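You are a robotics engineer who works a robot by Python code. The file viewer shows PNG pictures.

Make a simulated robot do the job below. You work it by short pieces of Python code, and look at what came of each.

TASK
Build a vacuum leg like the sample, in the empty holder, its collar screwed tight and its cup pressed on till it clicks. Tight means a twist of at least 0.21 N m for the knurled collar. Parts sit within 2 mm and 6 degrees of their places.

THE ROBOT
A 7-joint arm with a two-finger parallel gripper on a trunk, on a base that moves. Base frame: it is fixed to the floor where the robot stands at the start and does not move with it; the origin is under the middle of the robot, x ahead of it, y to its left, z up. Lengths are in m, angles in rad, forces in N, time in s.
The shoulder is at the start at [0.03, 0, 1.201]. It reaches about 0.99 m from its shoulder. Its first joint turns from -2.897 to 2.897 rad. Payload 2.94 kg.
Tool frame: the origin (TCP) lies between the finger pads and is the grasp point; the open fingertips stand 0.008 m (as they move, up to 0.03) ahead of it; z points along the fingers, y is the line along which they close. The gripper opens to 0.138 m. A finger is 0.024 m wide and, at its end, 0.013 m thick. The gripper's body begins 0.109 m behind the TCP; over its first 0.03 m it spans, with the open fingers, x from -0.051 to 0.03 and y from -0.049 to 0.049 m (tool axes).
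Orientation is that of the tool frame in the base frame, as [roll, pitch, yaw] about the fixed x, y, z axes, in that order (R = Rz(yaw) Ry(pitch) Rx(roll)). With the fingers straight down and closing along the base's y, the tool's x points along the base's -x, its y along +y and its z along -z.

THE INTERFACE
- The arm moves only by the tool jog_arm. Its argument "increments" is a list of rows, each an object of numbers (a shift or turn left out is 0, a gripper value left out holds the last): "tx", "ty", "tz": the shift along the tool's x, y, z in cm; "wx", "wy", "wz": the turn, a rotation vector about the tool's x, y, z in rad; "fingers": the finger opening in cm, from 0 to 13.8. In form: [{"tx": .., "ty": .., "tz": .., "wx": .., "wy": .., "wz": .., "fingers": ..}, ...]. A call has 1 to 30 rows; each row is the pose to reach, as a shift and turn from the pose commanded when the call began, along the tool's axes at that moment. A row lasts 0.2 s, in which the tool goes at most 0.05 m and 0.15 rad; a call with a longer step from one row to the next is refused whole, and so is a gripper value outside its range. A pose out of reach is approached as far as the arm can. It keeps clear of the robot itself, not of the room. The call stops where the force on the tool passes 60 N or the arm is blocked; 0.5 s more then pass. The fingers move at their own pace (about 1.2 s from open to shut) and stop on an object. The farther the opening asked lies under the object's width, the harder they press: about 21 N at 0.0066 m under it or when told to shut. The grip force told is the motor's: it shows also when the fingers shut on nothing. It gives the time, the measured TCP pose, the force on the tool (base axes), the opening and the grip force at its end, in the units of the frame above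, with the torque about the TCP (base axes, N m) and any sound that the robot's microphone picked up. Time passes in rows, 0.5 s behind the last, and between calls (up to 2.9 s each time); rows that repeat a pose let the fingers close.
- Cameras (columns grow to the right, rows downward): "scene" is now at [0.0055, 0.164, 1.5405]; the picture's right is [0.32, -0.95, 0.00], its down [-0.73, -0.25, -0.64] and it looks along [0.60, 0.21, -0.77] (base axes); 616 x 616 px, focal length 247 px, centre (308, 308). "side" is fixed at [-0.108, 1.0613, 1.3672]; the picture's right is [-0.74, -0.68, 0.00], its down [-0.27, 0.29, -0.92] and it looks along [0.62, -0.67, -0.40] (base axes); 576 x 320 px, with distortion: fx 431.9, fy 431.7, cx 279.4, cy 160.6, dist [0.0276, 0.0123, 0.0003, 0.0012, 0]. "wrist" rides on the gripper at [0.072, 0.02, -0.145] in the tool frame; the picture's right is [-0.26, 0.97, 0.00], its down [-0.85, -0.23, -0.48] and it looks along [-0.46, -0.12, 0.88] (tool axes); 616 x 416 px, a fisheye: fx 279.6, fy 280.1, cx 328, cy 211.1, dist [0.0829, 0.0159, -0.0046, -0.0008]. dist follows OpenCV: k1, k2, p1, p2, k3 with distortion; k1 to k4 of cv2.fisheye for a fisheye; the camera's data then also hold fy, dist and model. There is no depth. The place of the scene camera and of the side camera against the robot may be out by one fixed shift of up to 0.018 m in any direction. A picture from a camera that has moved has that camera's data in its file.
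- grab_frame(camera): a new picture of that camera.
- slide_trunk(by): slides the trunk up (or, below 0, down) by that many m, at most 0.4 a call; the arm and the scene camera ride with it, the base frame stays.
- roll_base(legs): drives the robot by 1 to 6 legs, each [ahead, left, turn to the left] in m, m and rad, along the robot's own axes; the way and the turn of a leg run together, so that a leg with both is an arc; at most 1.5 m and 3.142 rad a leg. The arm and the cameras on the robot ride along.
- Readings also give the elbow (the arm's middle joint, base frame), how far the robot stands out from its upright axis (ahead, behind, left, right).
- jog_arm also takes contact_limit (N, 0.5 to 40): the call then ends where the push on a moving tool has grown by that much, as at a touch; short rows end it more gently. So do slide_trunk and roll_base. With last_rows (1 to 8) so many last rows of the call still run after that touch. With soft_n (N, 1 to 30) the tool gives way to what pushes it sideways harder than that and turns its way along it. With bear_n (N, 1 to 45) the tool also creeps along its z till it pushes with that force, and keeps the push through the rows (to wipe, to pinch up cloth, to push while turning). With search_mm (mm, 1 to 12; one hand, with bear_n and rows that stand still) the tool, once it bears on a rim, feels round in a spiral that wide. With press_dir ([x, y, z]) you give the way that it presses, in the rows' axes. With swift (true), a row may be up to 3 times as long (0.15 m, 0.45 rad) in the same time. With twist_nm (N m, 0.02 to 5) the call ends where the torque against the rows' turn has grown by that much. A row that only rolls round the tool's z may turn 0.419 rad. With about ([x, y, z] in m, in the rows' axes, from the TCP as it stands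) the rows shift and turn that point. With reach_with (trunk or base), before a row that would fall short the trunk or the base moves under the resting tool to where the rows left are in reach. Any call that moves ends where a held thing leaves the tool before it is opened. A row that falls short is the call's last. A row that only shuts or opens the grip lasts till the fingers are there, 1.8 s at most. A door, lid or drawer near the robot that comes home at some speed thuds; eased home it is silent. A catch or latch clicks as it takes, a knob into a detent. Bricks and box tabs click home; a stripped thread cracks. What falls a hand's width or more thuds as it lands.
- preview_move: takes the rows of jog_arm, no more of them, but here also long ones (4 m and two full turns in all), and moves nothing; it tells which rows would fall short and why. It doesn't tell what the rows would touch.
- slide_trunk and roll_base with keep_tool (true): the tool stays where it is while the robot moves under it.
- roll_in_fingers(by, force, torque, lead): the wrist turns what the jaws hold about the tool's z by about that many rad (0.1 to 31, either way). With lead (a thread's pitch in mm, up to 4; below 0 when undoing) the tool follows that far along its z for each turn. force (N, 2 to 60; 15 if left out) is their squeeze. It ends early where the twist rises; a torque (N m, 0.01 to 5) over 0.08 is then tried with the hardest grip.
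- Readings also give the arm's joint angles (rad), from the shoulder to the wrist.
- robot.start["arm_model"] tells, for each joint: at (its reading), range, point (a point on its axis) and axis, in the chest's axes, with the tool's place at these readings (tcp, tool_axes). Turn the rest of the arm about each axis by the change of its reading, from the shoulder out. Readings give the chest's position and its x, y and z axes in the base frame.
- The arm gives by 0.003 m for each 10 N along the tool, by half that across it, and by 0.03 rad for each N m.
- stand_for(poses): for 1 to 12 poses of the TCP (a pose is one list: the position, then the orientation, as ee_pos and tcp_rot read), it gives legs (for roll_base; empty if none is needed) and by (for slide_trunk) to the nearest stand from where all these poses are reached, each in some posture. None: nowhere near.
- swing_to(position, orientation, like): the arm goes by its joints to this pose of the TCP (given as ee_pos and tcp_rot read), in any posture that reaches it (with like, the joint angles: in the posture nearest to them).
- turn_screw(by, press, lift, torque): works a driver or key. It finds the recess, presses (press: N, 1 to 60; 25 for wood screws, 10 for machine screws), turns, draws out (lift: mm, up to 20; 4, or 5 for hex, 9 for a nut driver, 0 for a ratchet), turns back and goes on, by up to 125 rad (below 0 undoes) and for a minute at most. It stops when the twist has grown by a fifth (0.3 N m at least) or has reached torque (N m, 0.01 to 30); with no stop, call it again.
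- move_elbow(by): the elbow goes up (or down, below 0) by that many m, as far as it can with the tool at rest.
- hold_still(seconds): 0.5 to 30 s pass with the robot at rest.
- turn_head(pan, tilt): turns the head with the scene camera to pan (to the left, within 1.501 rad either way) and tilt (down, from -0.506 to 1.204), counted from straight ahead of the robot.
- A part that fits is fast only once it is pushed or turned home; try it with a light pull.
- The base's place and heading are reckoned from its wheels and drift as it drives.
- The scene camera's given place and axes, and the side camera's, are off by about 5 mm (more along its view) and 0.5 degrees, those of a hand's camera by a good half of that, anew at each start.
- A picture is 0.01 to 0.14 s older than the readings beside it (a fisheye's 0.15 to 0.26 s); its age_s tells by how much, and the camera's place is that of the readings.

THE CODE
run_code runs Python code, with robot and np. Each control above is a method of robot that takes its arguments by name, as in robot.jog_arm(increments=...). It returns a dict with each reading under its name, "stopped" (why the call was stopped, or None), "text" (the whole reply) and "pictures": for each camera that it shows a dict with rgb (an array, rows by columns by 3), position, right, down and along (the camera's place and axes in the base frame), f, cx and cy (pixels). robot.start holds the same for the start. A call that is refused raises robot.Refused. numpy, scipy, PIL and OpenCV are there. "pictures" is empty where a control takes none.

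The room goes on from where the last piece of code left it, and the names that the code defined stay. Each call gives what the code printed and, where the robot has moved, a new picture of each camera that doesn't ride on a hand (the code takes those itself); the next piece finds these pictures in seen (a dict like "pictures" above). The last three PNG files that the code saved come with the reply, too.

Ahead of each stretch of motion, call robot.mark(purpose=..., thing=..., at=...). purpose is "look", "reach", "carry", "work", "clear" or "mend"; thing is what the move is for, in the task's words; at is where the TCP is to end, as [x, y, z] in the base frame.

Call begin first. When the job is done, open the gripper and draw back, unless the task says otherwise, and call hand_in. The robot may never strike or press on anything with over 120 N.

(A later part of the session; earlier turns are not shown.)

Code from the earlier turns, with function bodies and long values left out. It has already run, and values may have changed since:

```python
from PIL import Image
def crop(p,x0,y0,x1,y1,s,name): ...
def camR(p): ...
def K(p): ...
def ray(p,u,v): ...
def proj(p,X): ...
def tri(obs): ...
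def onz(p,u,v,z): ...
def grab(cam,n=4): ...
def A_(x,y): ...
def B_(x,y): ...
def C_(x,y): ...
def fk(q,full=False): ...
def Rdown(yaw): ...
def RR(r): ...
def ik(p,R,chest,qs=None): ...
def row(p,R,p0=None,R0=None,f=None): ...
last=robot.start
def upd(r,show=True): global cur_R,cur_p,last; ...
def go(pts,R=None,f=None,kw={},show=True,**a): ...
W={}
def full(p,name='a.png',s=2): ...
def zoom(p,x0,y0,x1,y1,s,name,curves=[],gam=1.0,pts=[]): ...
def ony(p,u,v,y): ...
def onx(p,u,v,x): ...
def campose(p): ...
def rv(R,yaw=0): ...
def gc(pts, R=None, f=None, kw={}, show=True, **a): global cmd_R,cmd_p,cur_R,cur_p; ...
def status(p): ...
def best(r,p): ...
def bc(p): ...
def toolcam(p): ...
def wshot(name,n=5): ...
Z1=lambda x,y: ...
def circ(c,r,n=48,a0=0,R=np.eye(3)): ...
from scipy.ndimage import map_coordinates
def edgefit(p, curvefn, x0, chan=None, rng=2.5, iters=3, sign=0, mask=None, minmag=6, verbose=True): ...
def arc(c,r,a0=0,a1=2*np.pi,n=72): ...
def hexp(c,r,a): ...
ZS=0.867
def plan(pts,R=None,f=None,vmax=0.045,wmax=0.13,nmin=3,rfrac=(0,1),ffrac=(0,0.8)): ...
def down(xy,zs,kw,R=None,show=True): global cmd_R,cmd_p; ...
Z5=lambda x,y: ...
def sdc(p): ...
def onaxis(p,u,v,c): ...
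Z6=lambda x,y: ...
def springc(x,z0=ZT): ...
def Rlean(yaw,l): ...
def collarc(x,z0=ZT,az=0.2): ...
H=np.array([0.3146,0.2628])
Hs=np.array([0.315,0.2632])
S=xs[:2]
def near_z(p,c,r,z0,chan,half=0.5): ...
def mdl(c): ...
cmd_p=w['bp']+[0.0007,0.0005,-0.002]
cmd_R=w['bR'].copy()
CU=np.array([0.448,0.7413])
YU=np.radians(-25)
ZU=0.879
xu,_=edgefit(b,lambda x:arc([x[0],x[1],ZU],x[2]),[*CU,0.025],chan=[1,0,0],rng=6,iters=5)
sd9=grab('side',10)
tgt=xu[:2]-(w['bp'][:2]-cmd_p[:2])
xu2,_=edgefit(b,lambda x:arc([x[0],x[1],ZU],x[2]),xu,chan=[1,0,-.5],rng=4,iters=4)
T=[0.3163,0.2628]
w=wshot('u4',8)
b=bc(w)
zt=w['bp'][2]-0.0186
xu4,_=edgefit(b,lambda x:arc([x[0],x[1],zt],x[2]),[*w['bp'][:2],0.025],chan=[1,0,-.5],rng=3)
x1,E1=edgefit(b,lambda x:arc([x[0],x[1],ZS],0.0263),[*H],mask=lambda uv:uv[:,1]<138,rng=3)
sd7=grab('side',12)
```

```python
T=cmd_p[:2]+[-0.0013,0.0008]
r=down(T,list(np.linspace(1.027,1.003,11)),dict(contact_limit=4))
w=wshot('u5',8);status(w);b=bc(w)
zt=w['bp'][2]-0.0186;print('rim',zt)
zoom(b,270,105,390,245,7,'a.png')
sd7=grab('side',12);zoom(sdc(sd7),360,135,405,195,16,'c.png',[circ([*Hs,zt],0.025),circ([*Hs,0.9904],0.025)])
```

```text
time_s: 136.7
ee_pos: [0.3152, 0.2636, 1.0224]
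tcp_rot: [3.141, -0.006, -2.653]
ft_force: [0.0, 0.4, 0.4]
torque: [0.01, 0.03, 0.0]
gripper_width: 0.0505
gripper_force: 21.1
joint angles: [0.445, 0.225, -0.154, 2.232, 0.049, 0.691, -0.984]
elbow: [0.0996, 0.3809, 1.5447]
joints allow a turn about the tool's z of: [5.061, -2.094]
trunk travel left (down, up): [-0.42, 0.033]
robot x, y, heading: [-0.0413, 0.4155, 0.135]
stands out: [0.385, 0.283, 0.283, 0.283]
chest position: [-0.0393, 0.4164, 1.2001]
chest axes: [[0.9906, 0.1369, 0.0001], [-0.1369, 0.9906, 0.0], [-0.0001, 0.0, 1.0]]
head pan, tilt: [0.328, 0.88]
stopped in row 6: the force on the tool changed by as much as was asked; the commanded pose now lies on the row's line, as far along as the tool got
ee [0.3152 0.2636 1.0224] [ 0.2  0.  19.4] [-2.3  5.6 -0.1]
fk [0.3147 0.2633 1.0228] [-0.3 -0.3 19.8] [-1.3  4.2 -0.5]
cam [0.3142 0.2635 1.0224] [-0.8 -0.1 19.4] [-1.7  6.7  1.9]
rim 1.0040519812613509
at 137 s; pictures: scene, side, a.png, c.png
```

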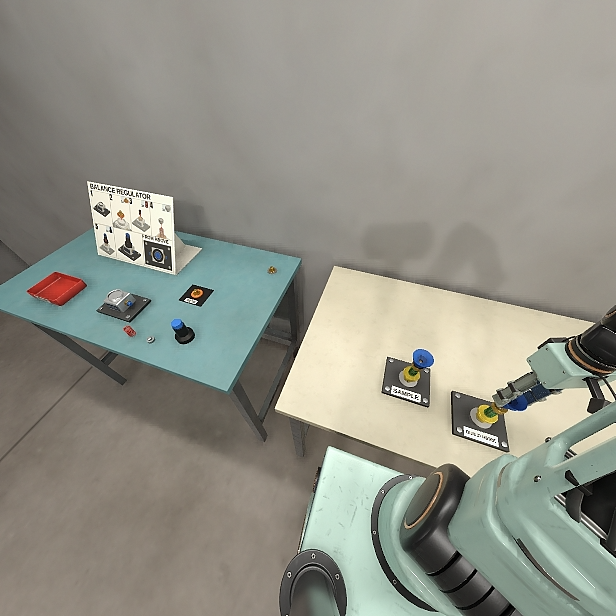

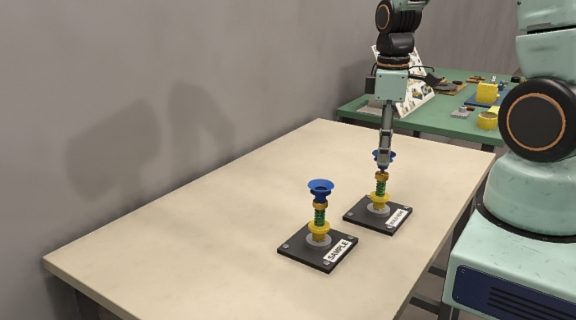

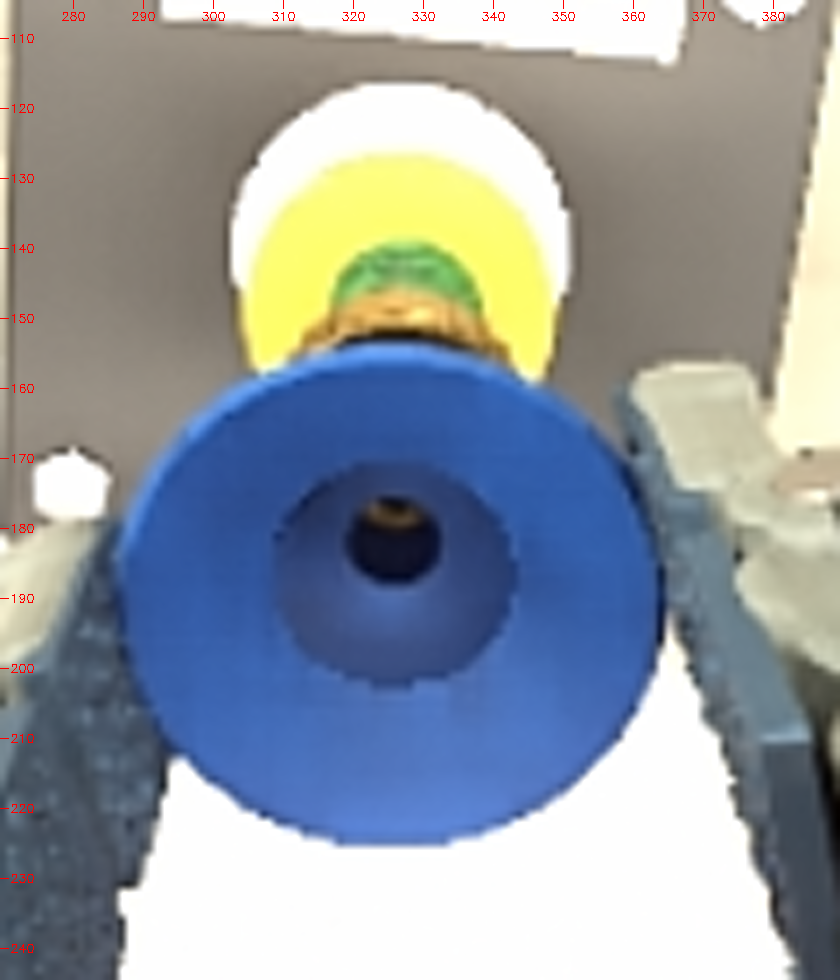

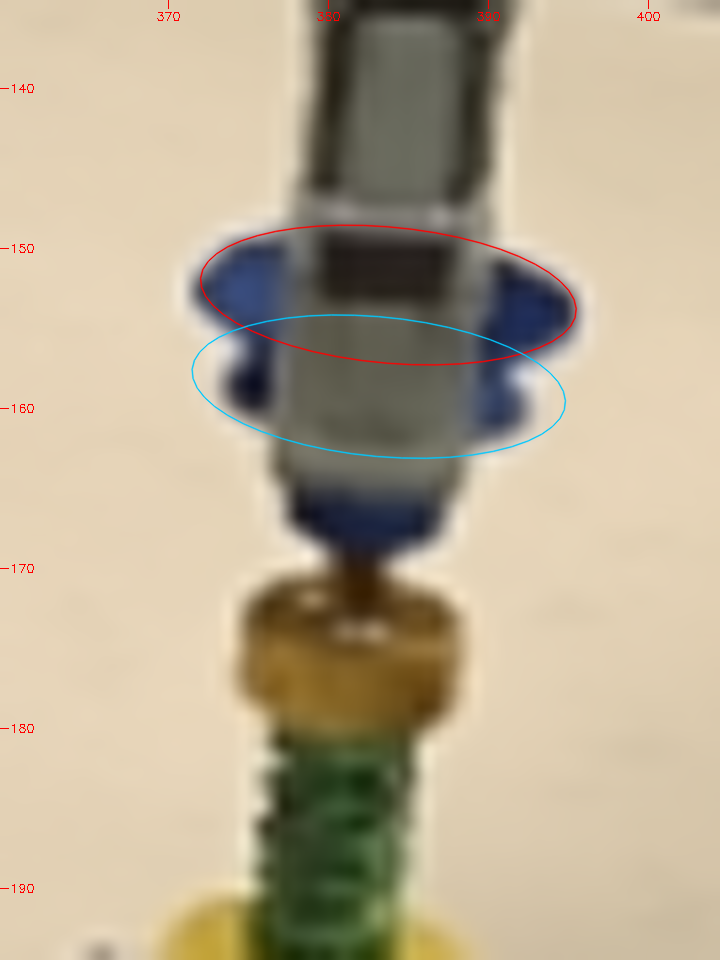

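```python
w=wshot('u5',24);b=bc(w)
xu5,_=edgefit(b,lambda x:arc([x[0],x[1],zt],x[2]),[*w['bp'][:2],0.025],chan=[1,0,-.5],rng=3)
x1,E1=edgefit(b,lambda x:arc([x[0],x[1],ZS],0.0263),[*H],mask=lambda uv:uv[:,1]<140,rng=3)
zoom(b,312,164,340,192,28,'a.png',gam=0.6);a=np.array(Image.open('a.png'))
zoom(W['u4'],312,164,340,192,28,'a.png',gam=0.6);Image.fromarray(np.hstack([a,np.array(Image.open('a.png'))])).save('a.png')
sc7=grab('scene',10);zoom(sc7,465,380,545,440,12,'b.png')
g=sd7['f32'][...,0]
def lr(g,y,x0,x1):
    v=g[y,x0:x1];xs_=np.arange(0,len(v)-1,.05);v=map_coordinates(v,[xs_],order=3);d=np.gradient(v);return x0+xs_[d.argmin()],x0+xs_[d.argmax()]
for y in (165,166,167,173,174,175,176,177):
    l,r_=lr(sd7['f32'][...,1],y,370,393);X=onaxis(sdc(sd7),(l+r_)/2,y,Hs);print(y,round(l,2),round(r_,2),round(1000*np.dot(X[:2]-Hs,[.883,.469]),2),X[2].round(4))
```

```text
fit [0.3143 0.2634 0.0254] n 68 rms 0.41
fit [0.3142 0.2638] n 36 rms 0.18
165 377.25 388.35 -0.78 0.9749
166 377.45 387.5 -0.31 0.9724
167 377.5 387.35 -0.43 0.97
173 374.65 388.0 0.59 0.9552
174 374.55 388.25 0.21 0.9527
175 374.6 388.45 -0.29 0.9503
176 374.45 388.35 -0.24 0.9478
177 374.45 388.1 -0.2 0.9453
at 137 s; pictures: a.png, b.png
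```

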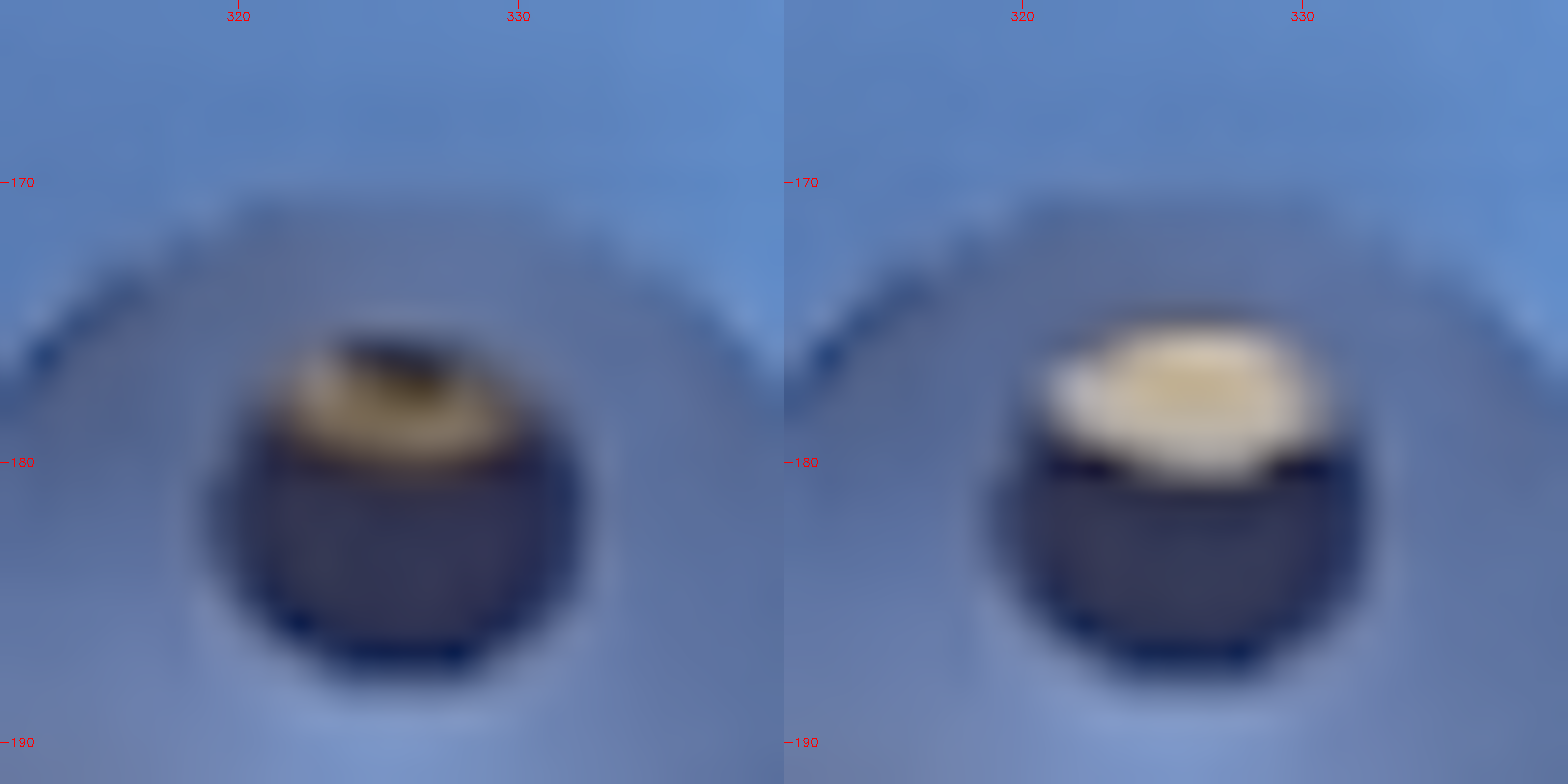

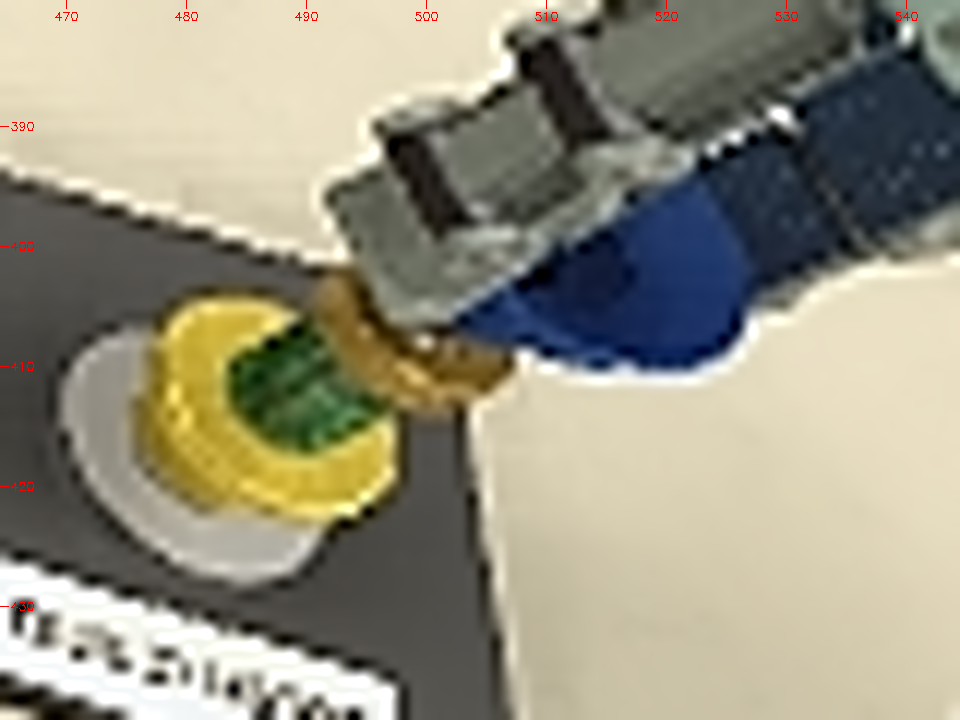

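```python
cmd_p[2]=1.021
robot.mark(purpose='work',thing='cup',at=[*H,1.009])
r=down(cmd_p[:2]+[-0.0002,0.0001],list(np.linspace(1.0195,1.000,14)),dict(contact_limit=15))
w=wshot('u6',8);status(w);b=bc(w)
zt=w['bp'][2]-0.0186;print('rim',zt)
zoom(b,270,105,390,245,7,'a.png')
sd7=grab('side',12);zoom(sdc(sd7),360,135,405,195,16,'c.png',[circ([*Hs,zt],0.025),circ([*Hs,0.9904],0.025)])
```

```text
time_s: 139.7
ee_pos: [0.315, 0.2637, 1.0082]
tcp_rot: [-3.141, -0.004, -2.652]
ft_force: [-1.5, 0.1, 12.4]
torque: [-0.02, 0.02, -0.01]
gripper_width: 0.0505
gripper_force: 20.8
joint angles: [0.449, 0.26, -0.15, 2.246, 0.058, 0.642, -0.991]
elbow: [0.1073, 0.3778, 1.5378]
joints allow a turn about the tool's z of: [4.887, -3.142]
trunk travel left (down, up): [-0.42, 0.033]
robot x, y, heading: [-0.0413, 0.4155, 0.135]
stands out: [0.384, 0.283, 0.283, 0.283]
chest position: [-0.0389, 0.4166, 1.2011]
chest axes: [[0.9906, 0.1369, 0.0007], [-0.1369, 0.9906, -0.0004], [-0.0008, 0.0003, 1.0]]
head pan, tilt: [0.328, 0.88]
heard: snap
ee [0.315  0.2637 1.0082] [0.2 0.  8.2] [-2.4  3.3  0.9]
fk [0.3149 0.2637 1.0082] [ 0.1 -0.   8.2] [-2.4  3.5 -1. ]
cam [0.3149 0.2647 1.0076] [0.1 1.  7.6] [-2.5  3.4  2. ]
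rim 0.9894535180298292
at 140 s; pictures: scene, side, a.png, c.png
```

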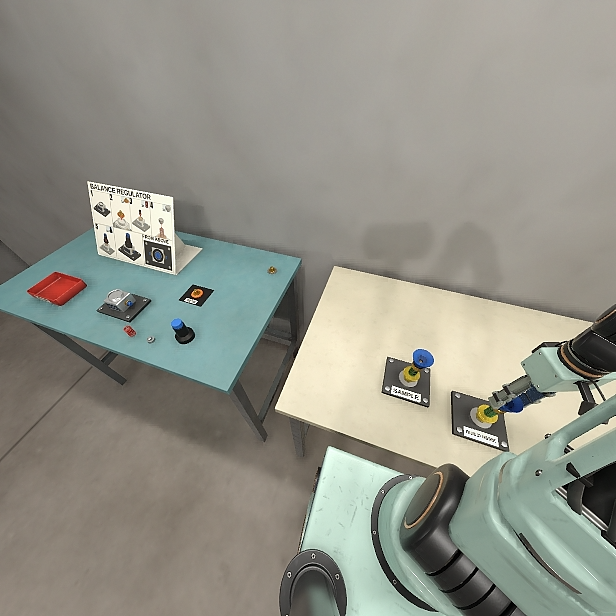

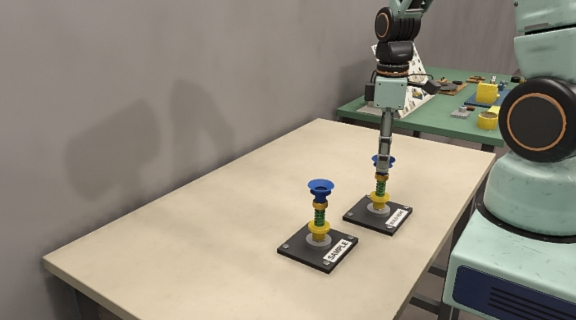

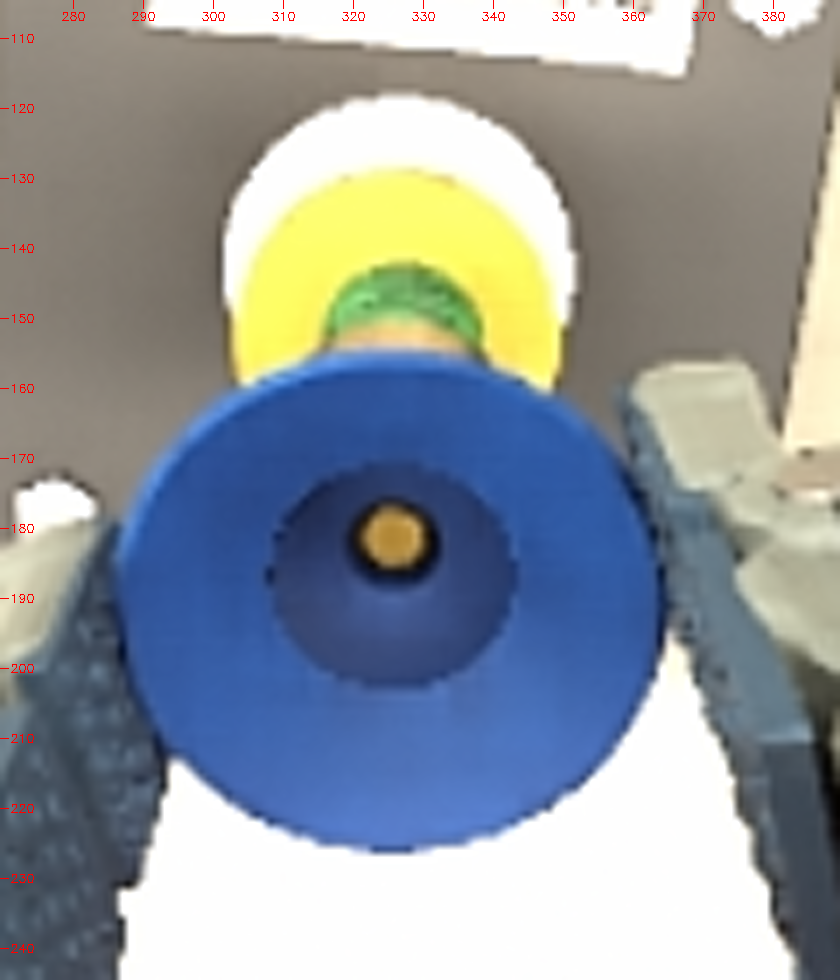

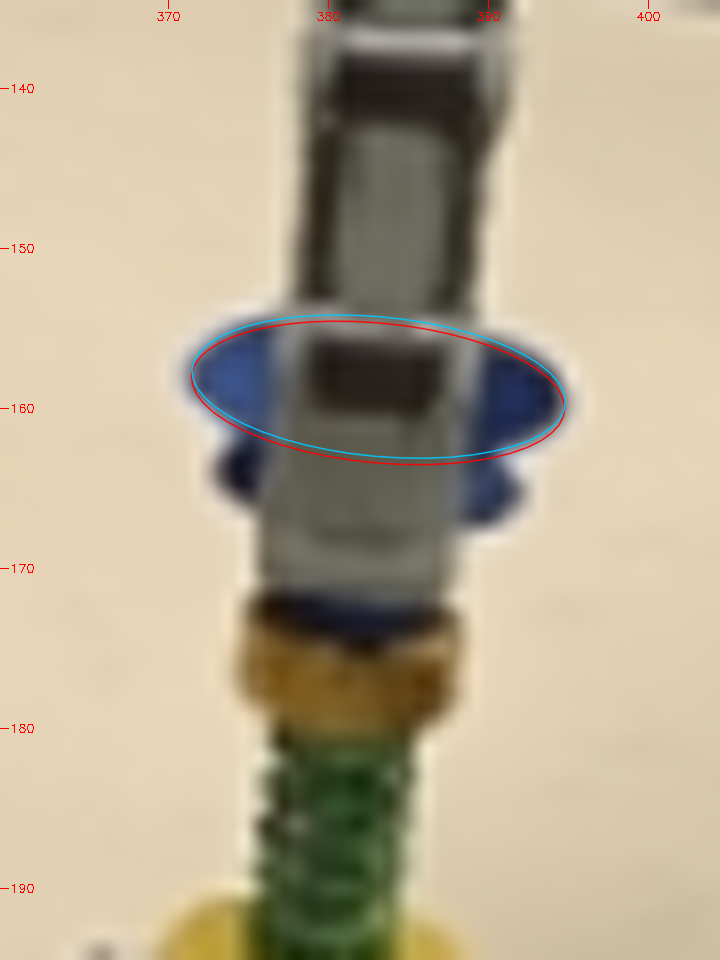

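```python
r=down(cmd_p[:2],[1.004,1.008,1.0105,1.011],{})
w=wshot('u7',8);status(w);b=bc(w)
zoom(b,270,105,390,245,7,'a.png')
sd8=grab('side',12);zoom(sdc(sd8),360,145,405,220,14,'c.png')
near_z(sdc(sd7),Hs,0.0148,0.943,[1,-0.5,0]);near_z(sdc(sd8),Hs,0.0148,0.945,[1,-0.5,0])
```

```text
time_s: 140.6
ee_pos: [0.3151, 0.262, 1.0118]
tcp_rot: [3.139, -0.006, -2.65]
ft_force: [-0.6, 0.2, -4.2]
torque: [-0.01, 0.07, -0.03]
gripper_width: 0.0505
gripper_force: 19.7
joint angles: [0.449, 0.251, -0.15, 2.239, 0.054, 0.661, -0.99]
elbow: [0.1071, 0.3764, 1.5401]
joints allow a turn about the tool's z of: [4.887, -3.142]
trunk travel left (down, up): [-0.42, 0.033]
robot x, y, heading: [-0.0413, 0.4155, 0.135]
stands out: [0.386, 0.283, 0.283, 0.283]
chest position: [-0.0382, 0.4159, 1.1995]
chest axes: [[0.9906, 0.137, -0.0002], [-0.137, 0.9906, 0.0001], [0.0002, -0.0001, 1.0]]
head pan, tilt: [0.328, 0.88]
ee [0.3151 0.262  1.0118] [ 0.3 -1.7  0.8] [-0.5  6.5  2.9]
fk [0.3155 0.2629 1.011 ] [ 0.7 -0.8  0. ] [-0.9  7.4  1.4]
cam [0.3156 0.2623 1.011 ] [ 0.8 -1.4  0. ] [-0.6  7.5  2.5]
fit [0.9435] n 19 rms 0.22
fit [0.9462] n 20 rms 0.3
at 141 s; pictures: scene, side, a.png, c.png
```

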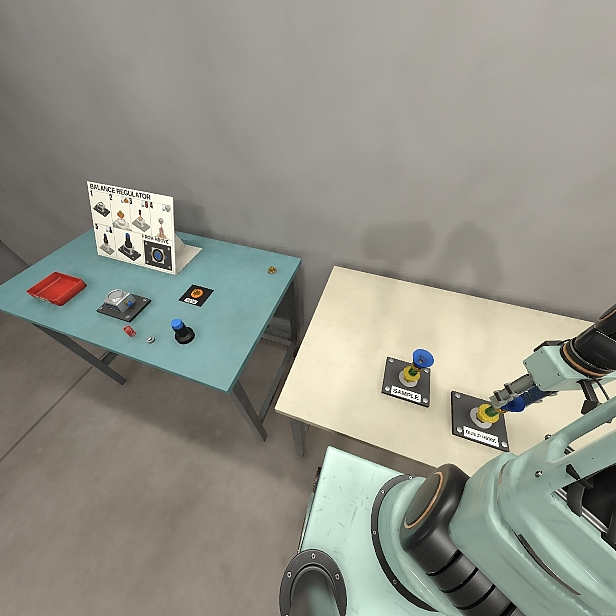

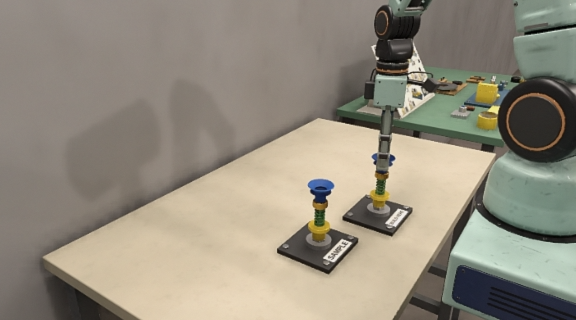

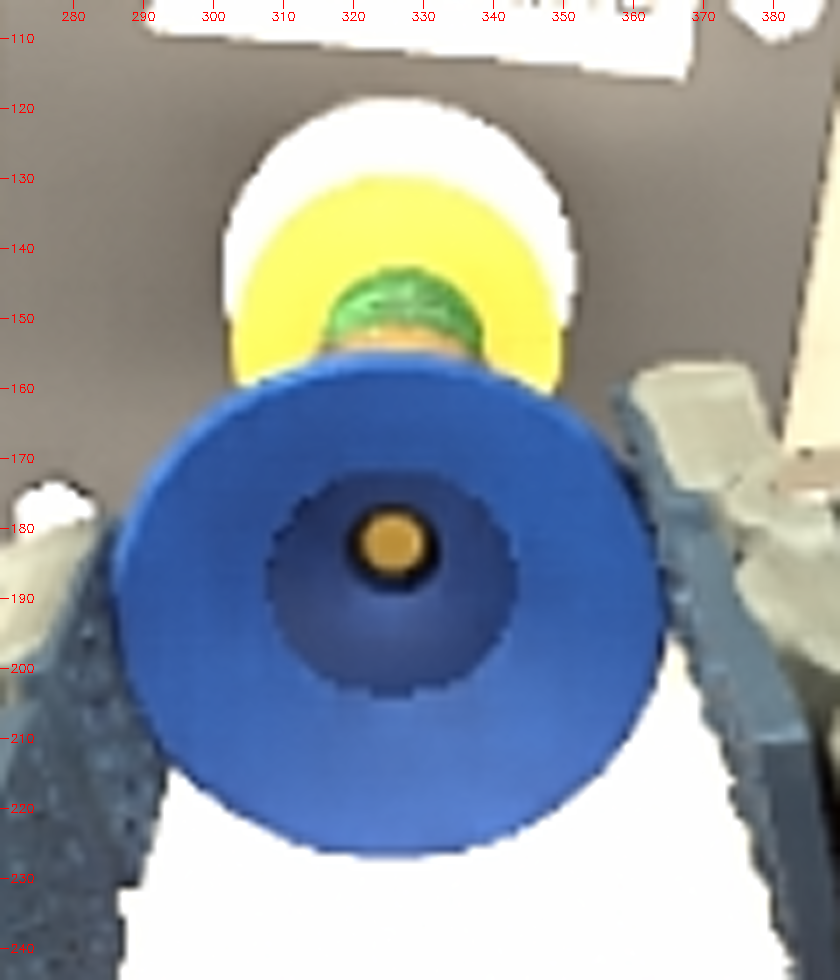

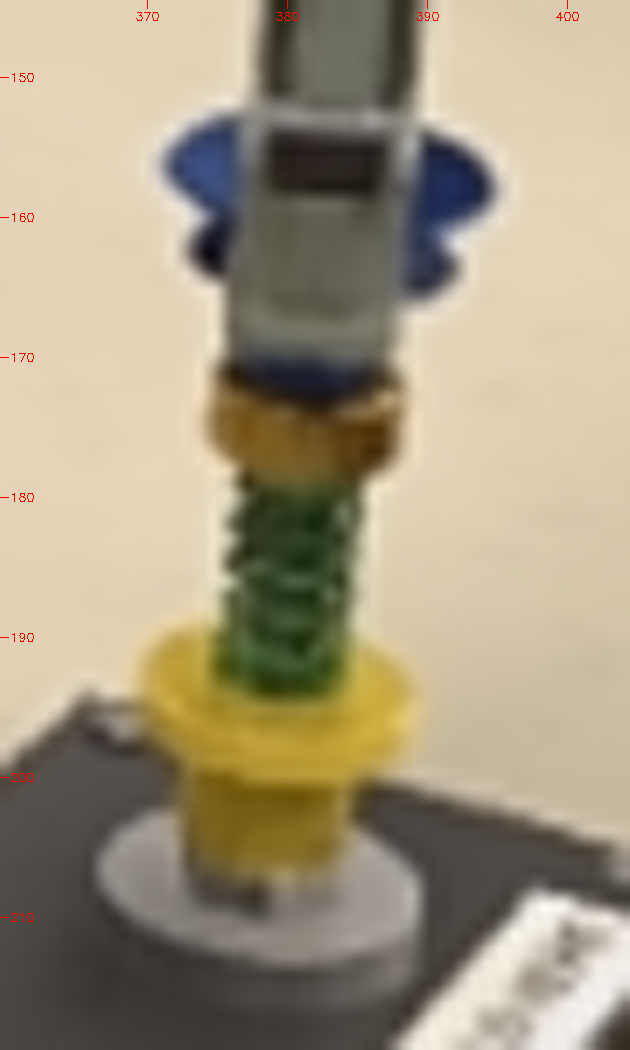

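```python
r=down(cmd_p[:2],[1.008,1.0055,1.0045],{},show=False);print(r['ee_pos'],r['ft_force'],r['stopped'])
sd9=grab('side',10);zc=near_z(sdc(sd9),Hs,0.0148,0.9435,[1,-0.5,0])[0]
if zc<0.9442:
    robot.mark(purpose='clear',thing='cup',at=[0.315,0.263,1.12])
    r=upd(robot.jog_arm(increments=[{'fingers':7.0}]),False);print(r.get('heard'))
    gc([[*cmd_p[:2],1.12]])
    w=wshot('e1',8);b=bc(w);full(w)
    sdE=grab('side',16);sE=sdc(sdE)
    for c in (Hs,S):
        print('collar, flange, cup rim');near_z(sE,c,0.0148,0.943,[1,-0.5,0]);near_z(sE,c,0.0217,0.891,[0,1,0],0.4)
        az=np.arctan2(c[1]-sE['position'][1],c[0]-sE['position'][0]);e=np.array([-np.sin(az),np.cos(az)])
        edgefit(sE,lambda x:arc([*(c+x[0]*e),x[1]],x[2],az-1.7,az+1.7),[0,0.990,0.0252],chan=[1,0,0],rng=2)
    zoom(sE,295,145,420,260,9,'c.png')
```

```text
[0.3149, 0.2631, 1.0077] [-1.0, 0.1, 5.4] None
fit [0.9437] n 19 rms 0.19
None
time_s: 143.8
ee_pos: [0.315, 0.2625, 1.1212]
tcp_rot: [-3.141, -0.005, -2.651]
ft_force: [-0.8, -0.1, -0.2]
torque: [-0.01, -0.03, 0.01]
gripper_width: 0.0703
gripper_force: 0.0
joint angles: [0.431, 0.047, -0.162, 2.114, 0.005, 0.984, -0.948]
elbow: [0.0403, 0.4004, 1.5576]
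joints allow a turn about the tool's z of: [3.84, -1.92]
trunk travel left (down, up): [-0.421, 0.033]
robot x, y, heading: [-0.0413, 0.4155, 0.135]
stands out: [0.383, 0.283, 0.283, 0.283]
chest position: [-0.0383, 0.416, 1.1996]
chest axes: [[0.9906, 0.1369, 0.0], [-0.1369, 0.9906, 0.0], [0.0, 0.0, 1.0]]
head pan, tilt: [0.328, 0.88]
collar, flange, cup rim
fit [0.9438] n 19 rms 0.14
fit [0.8936] n 20 rms 0.09
fit [-0.0004  0.9912  0.025 ] n 72 rms 0.19
collar, flange, cup rim
fit [0.9433] n 20 rms 0.09
fit [0.8932] n 20 rms 0.06
fit [-0.0001  0.9913  0.025 ] n 72 rms 0.1
at 144 s; pictures: scene, side, a.png, c.png
```

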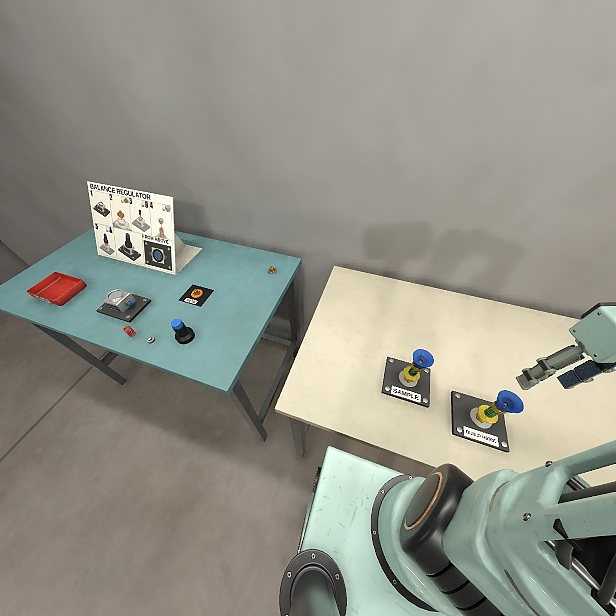

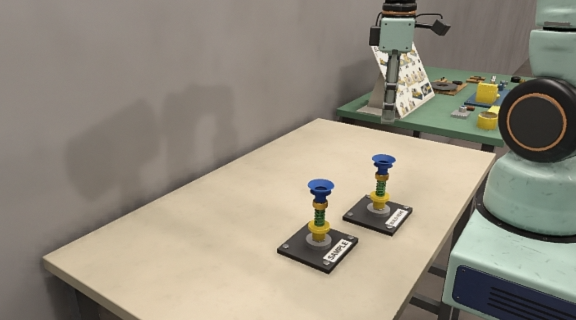

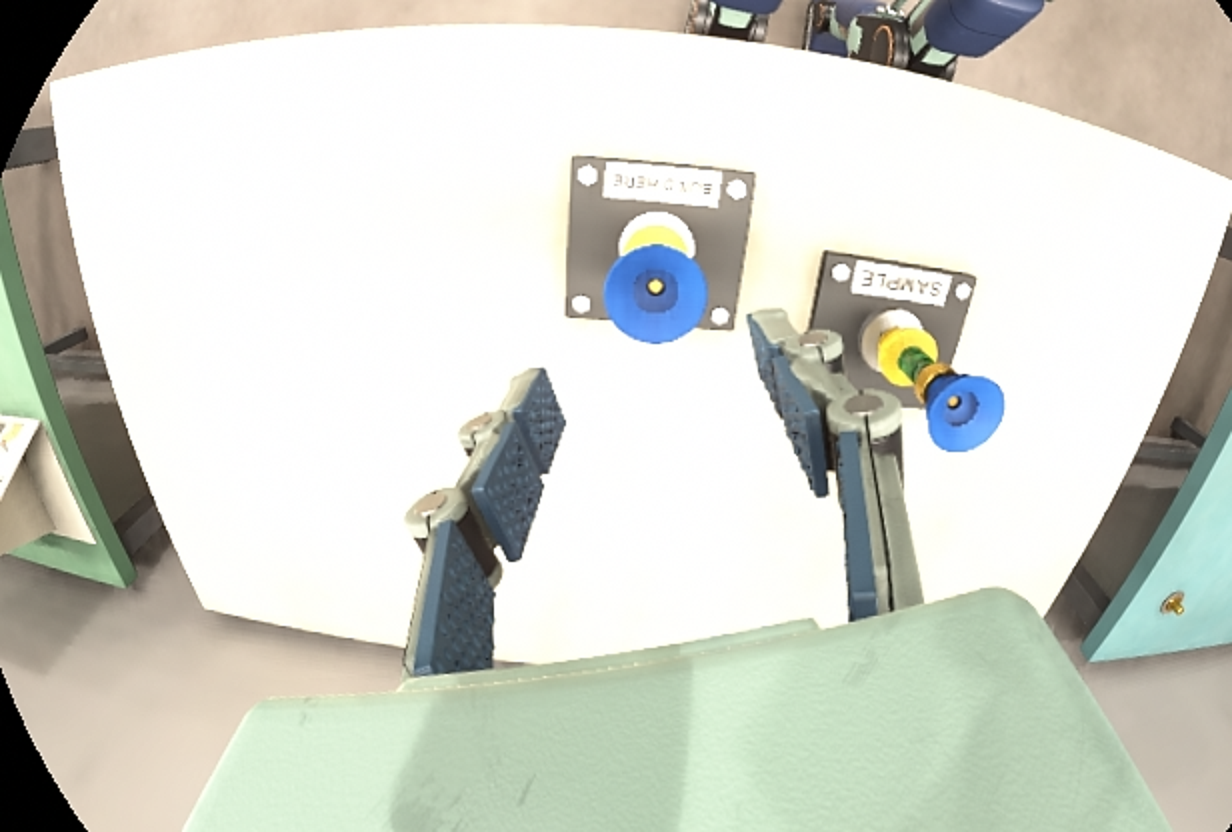

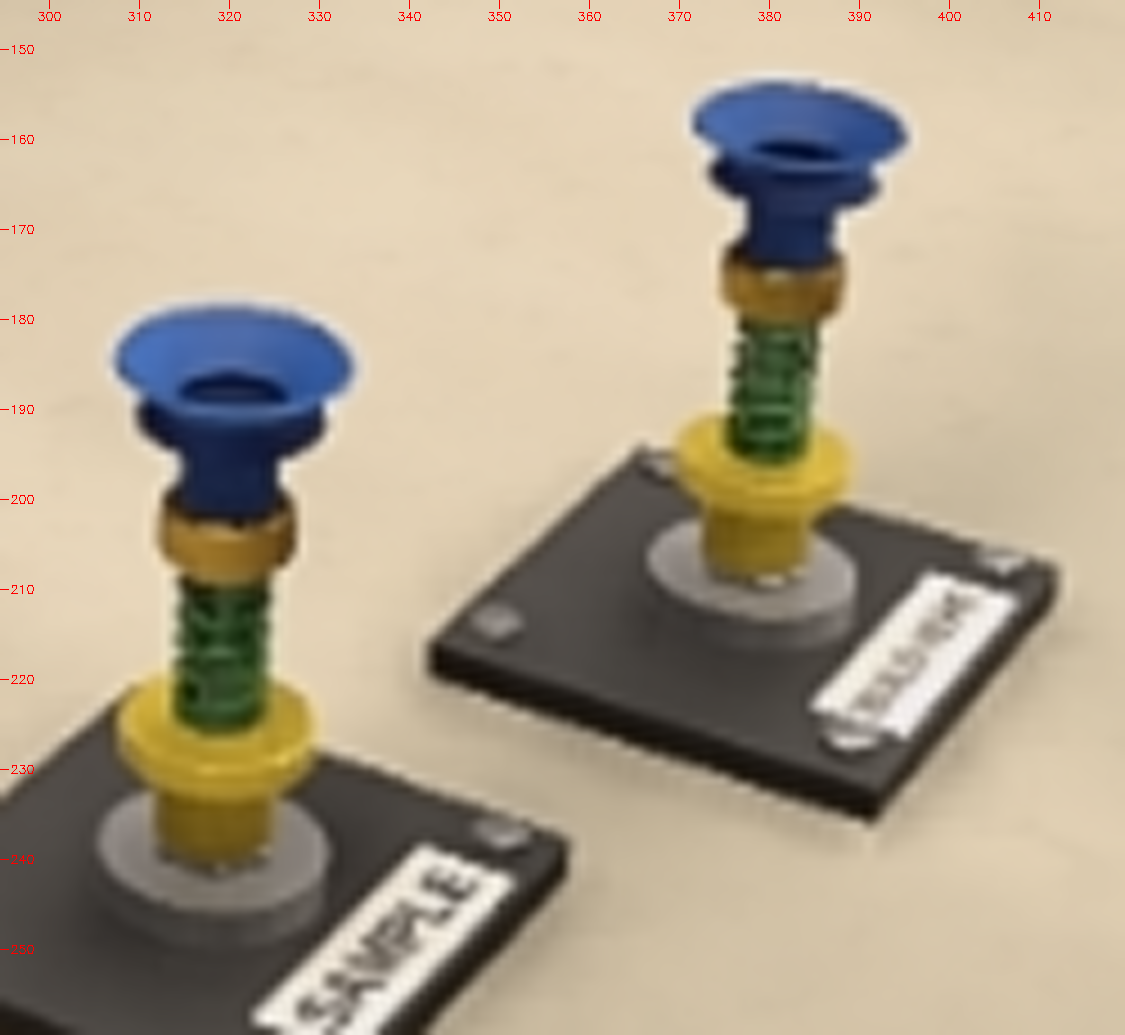

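Request:
hand_in()

```text
Handed in.
```

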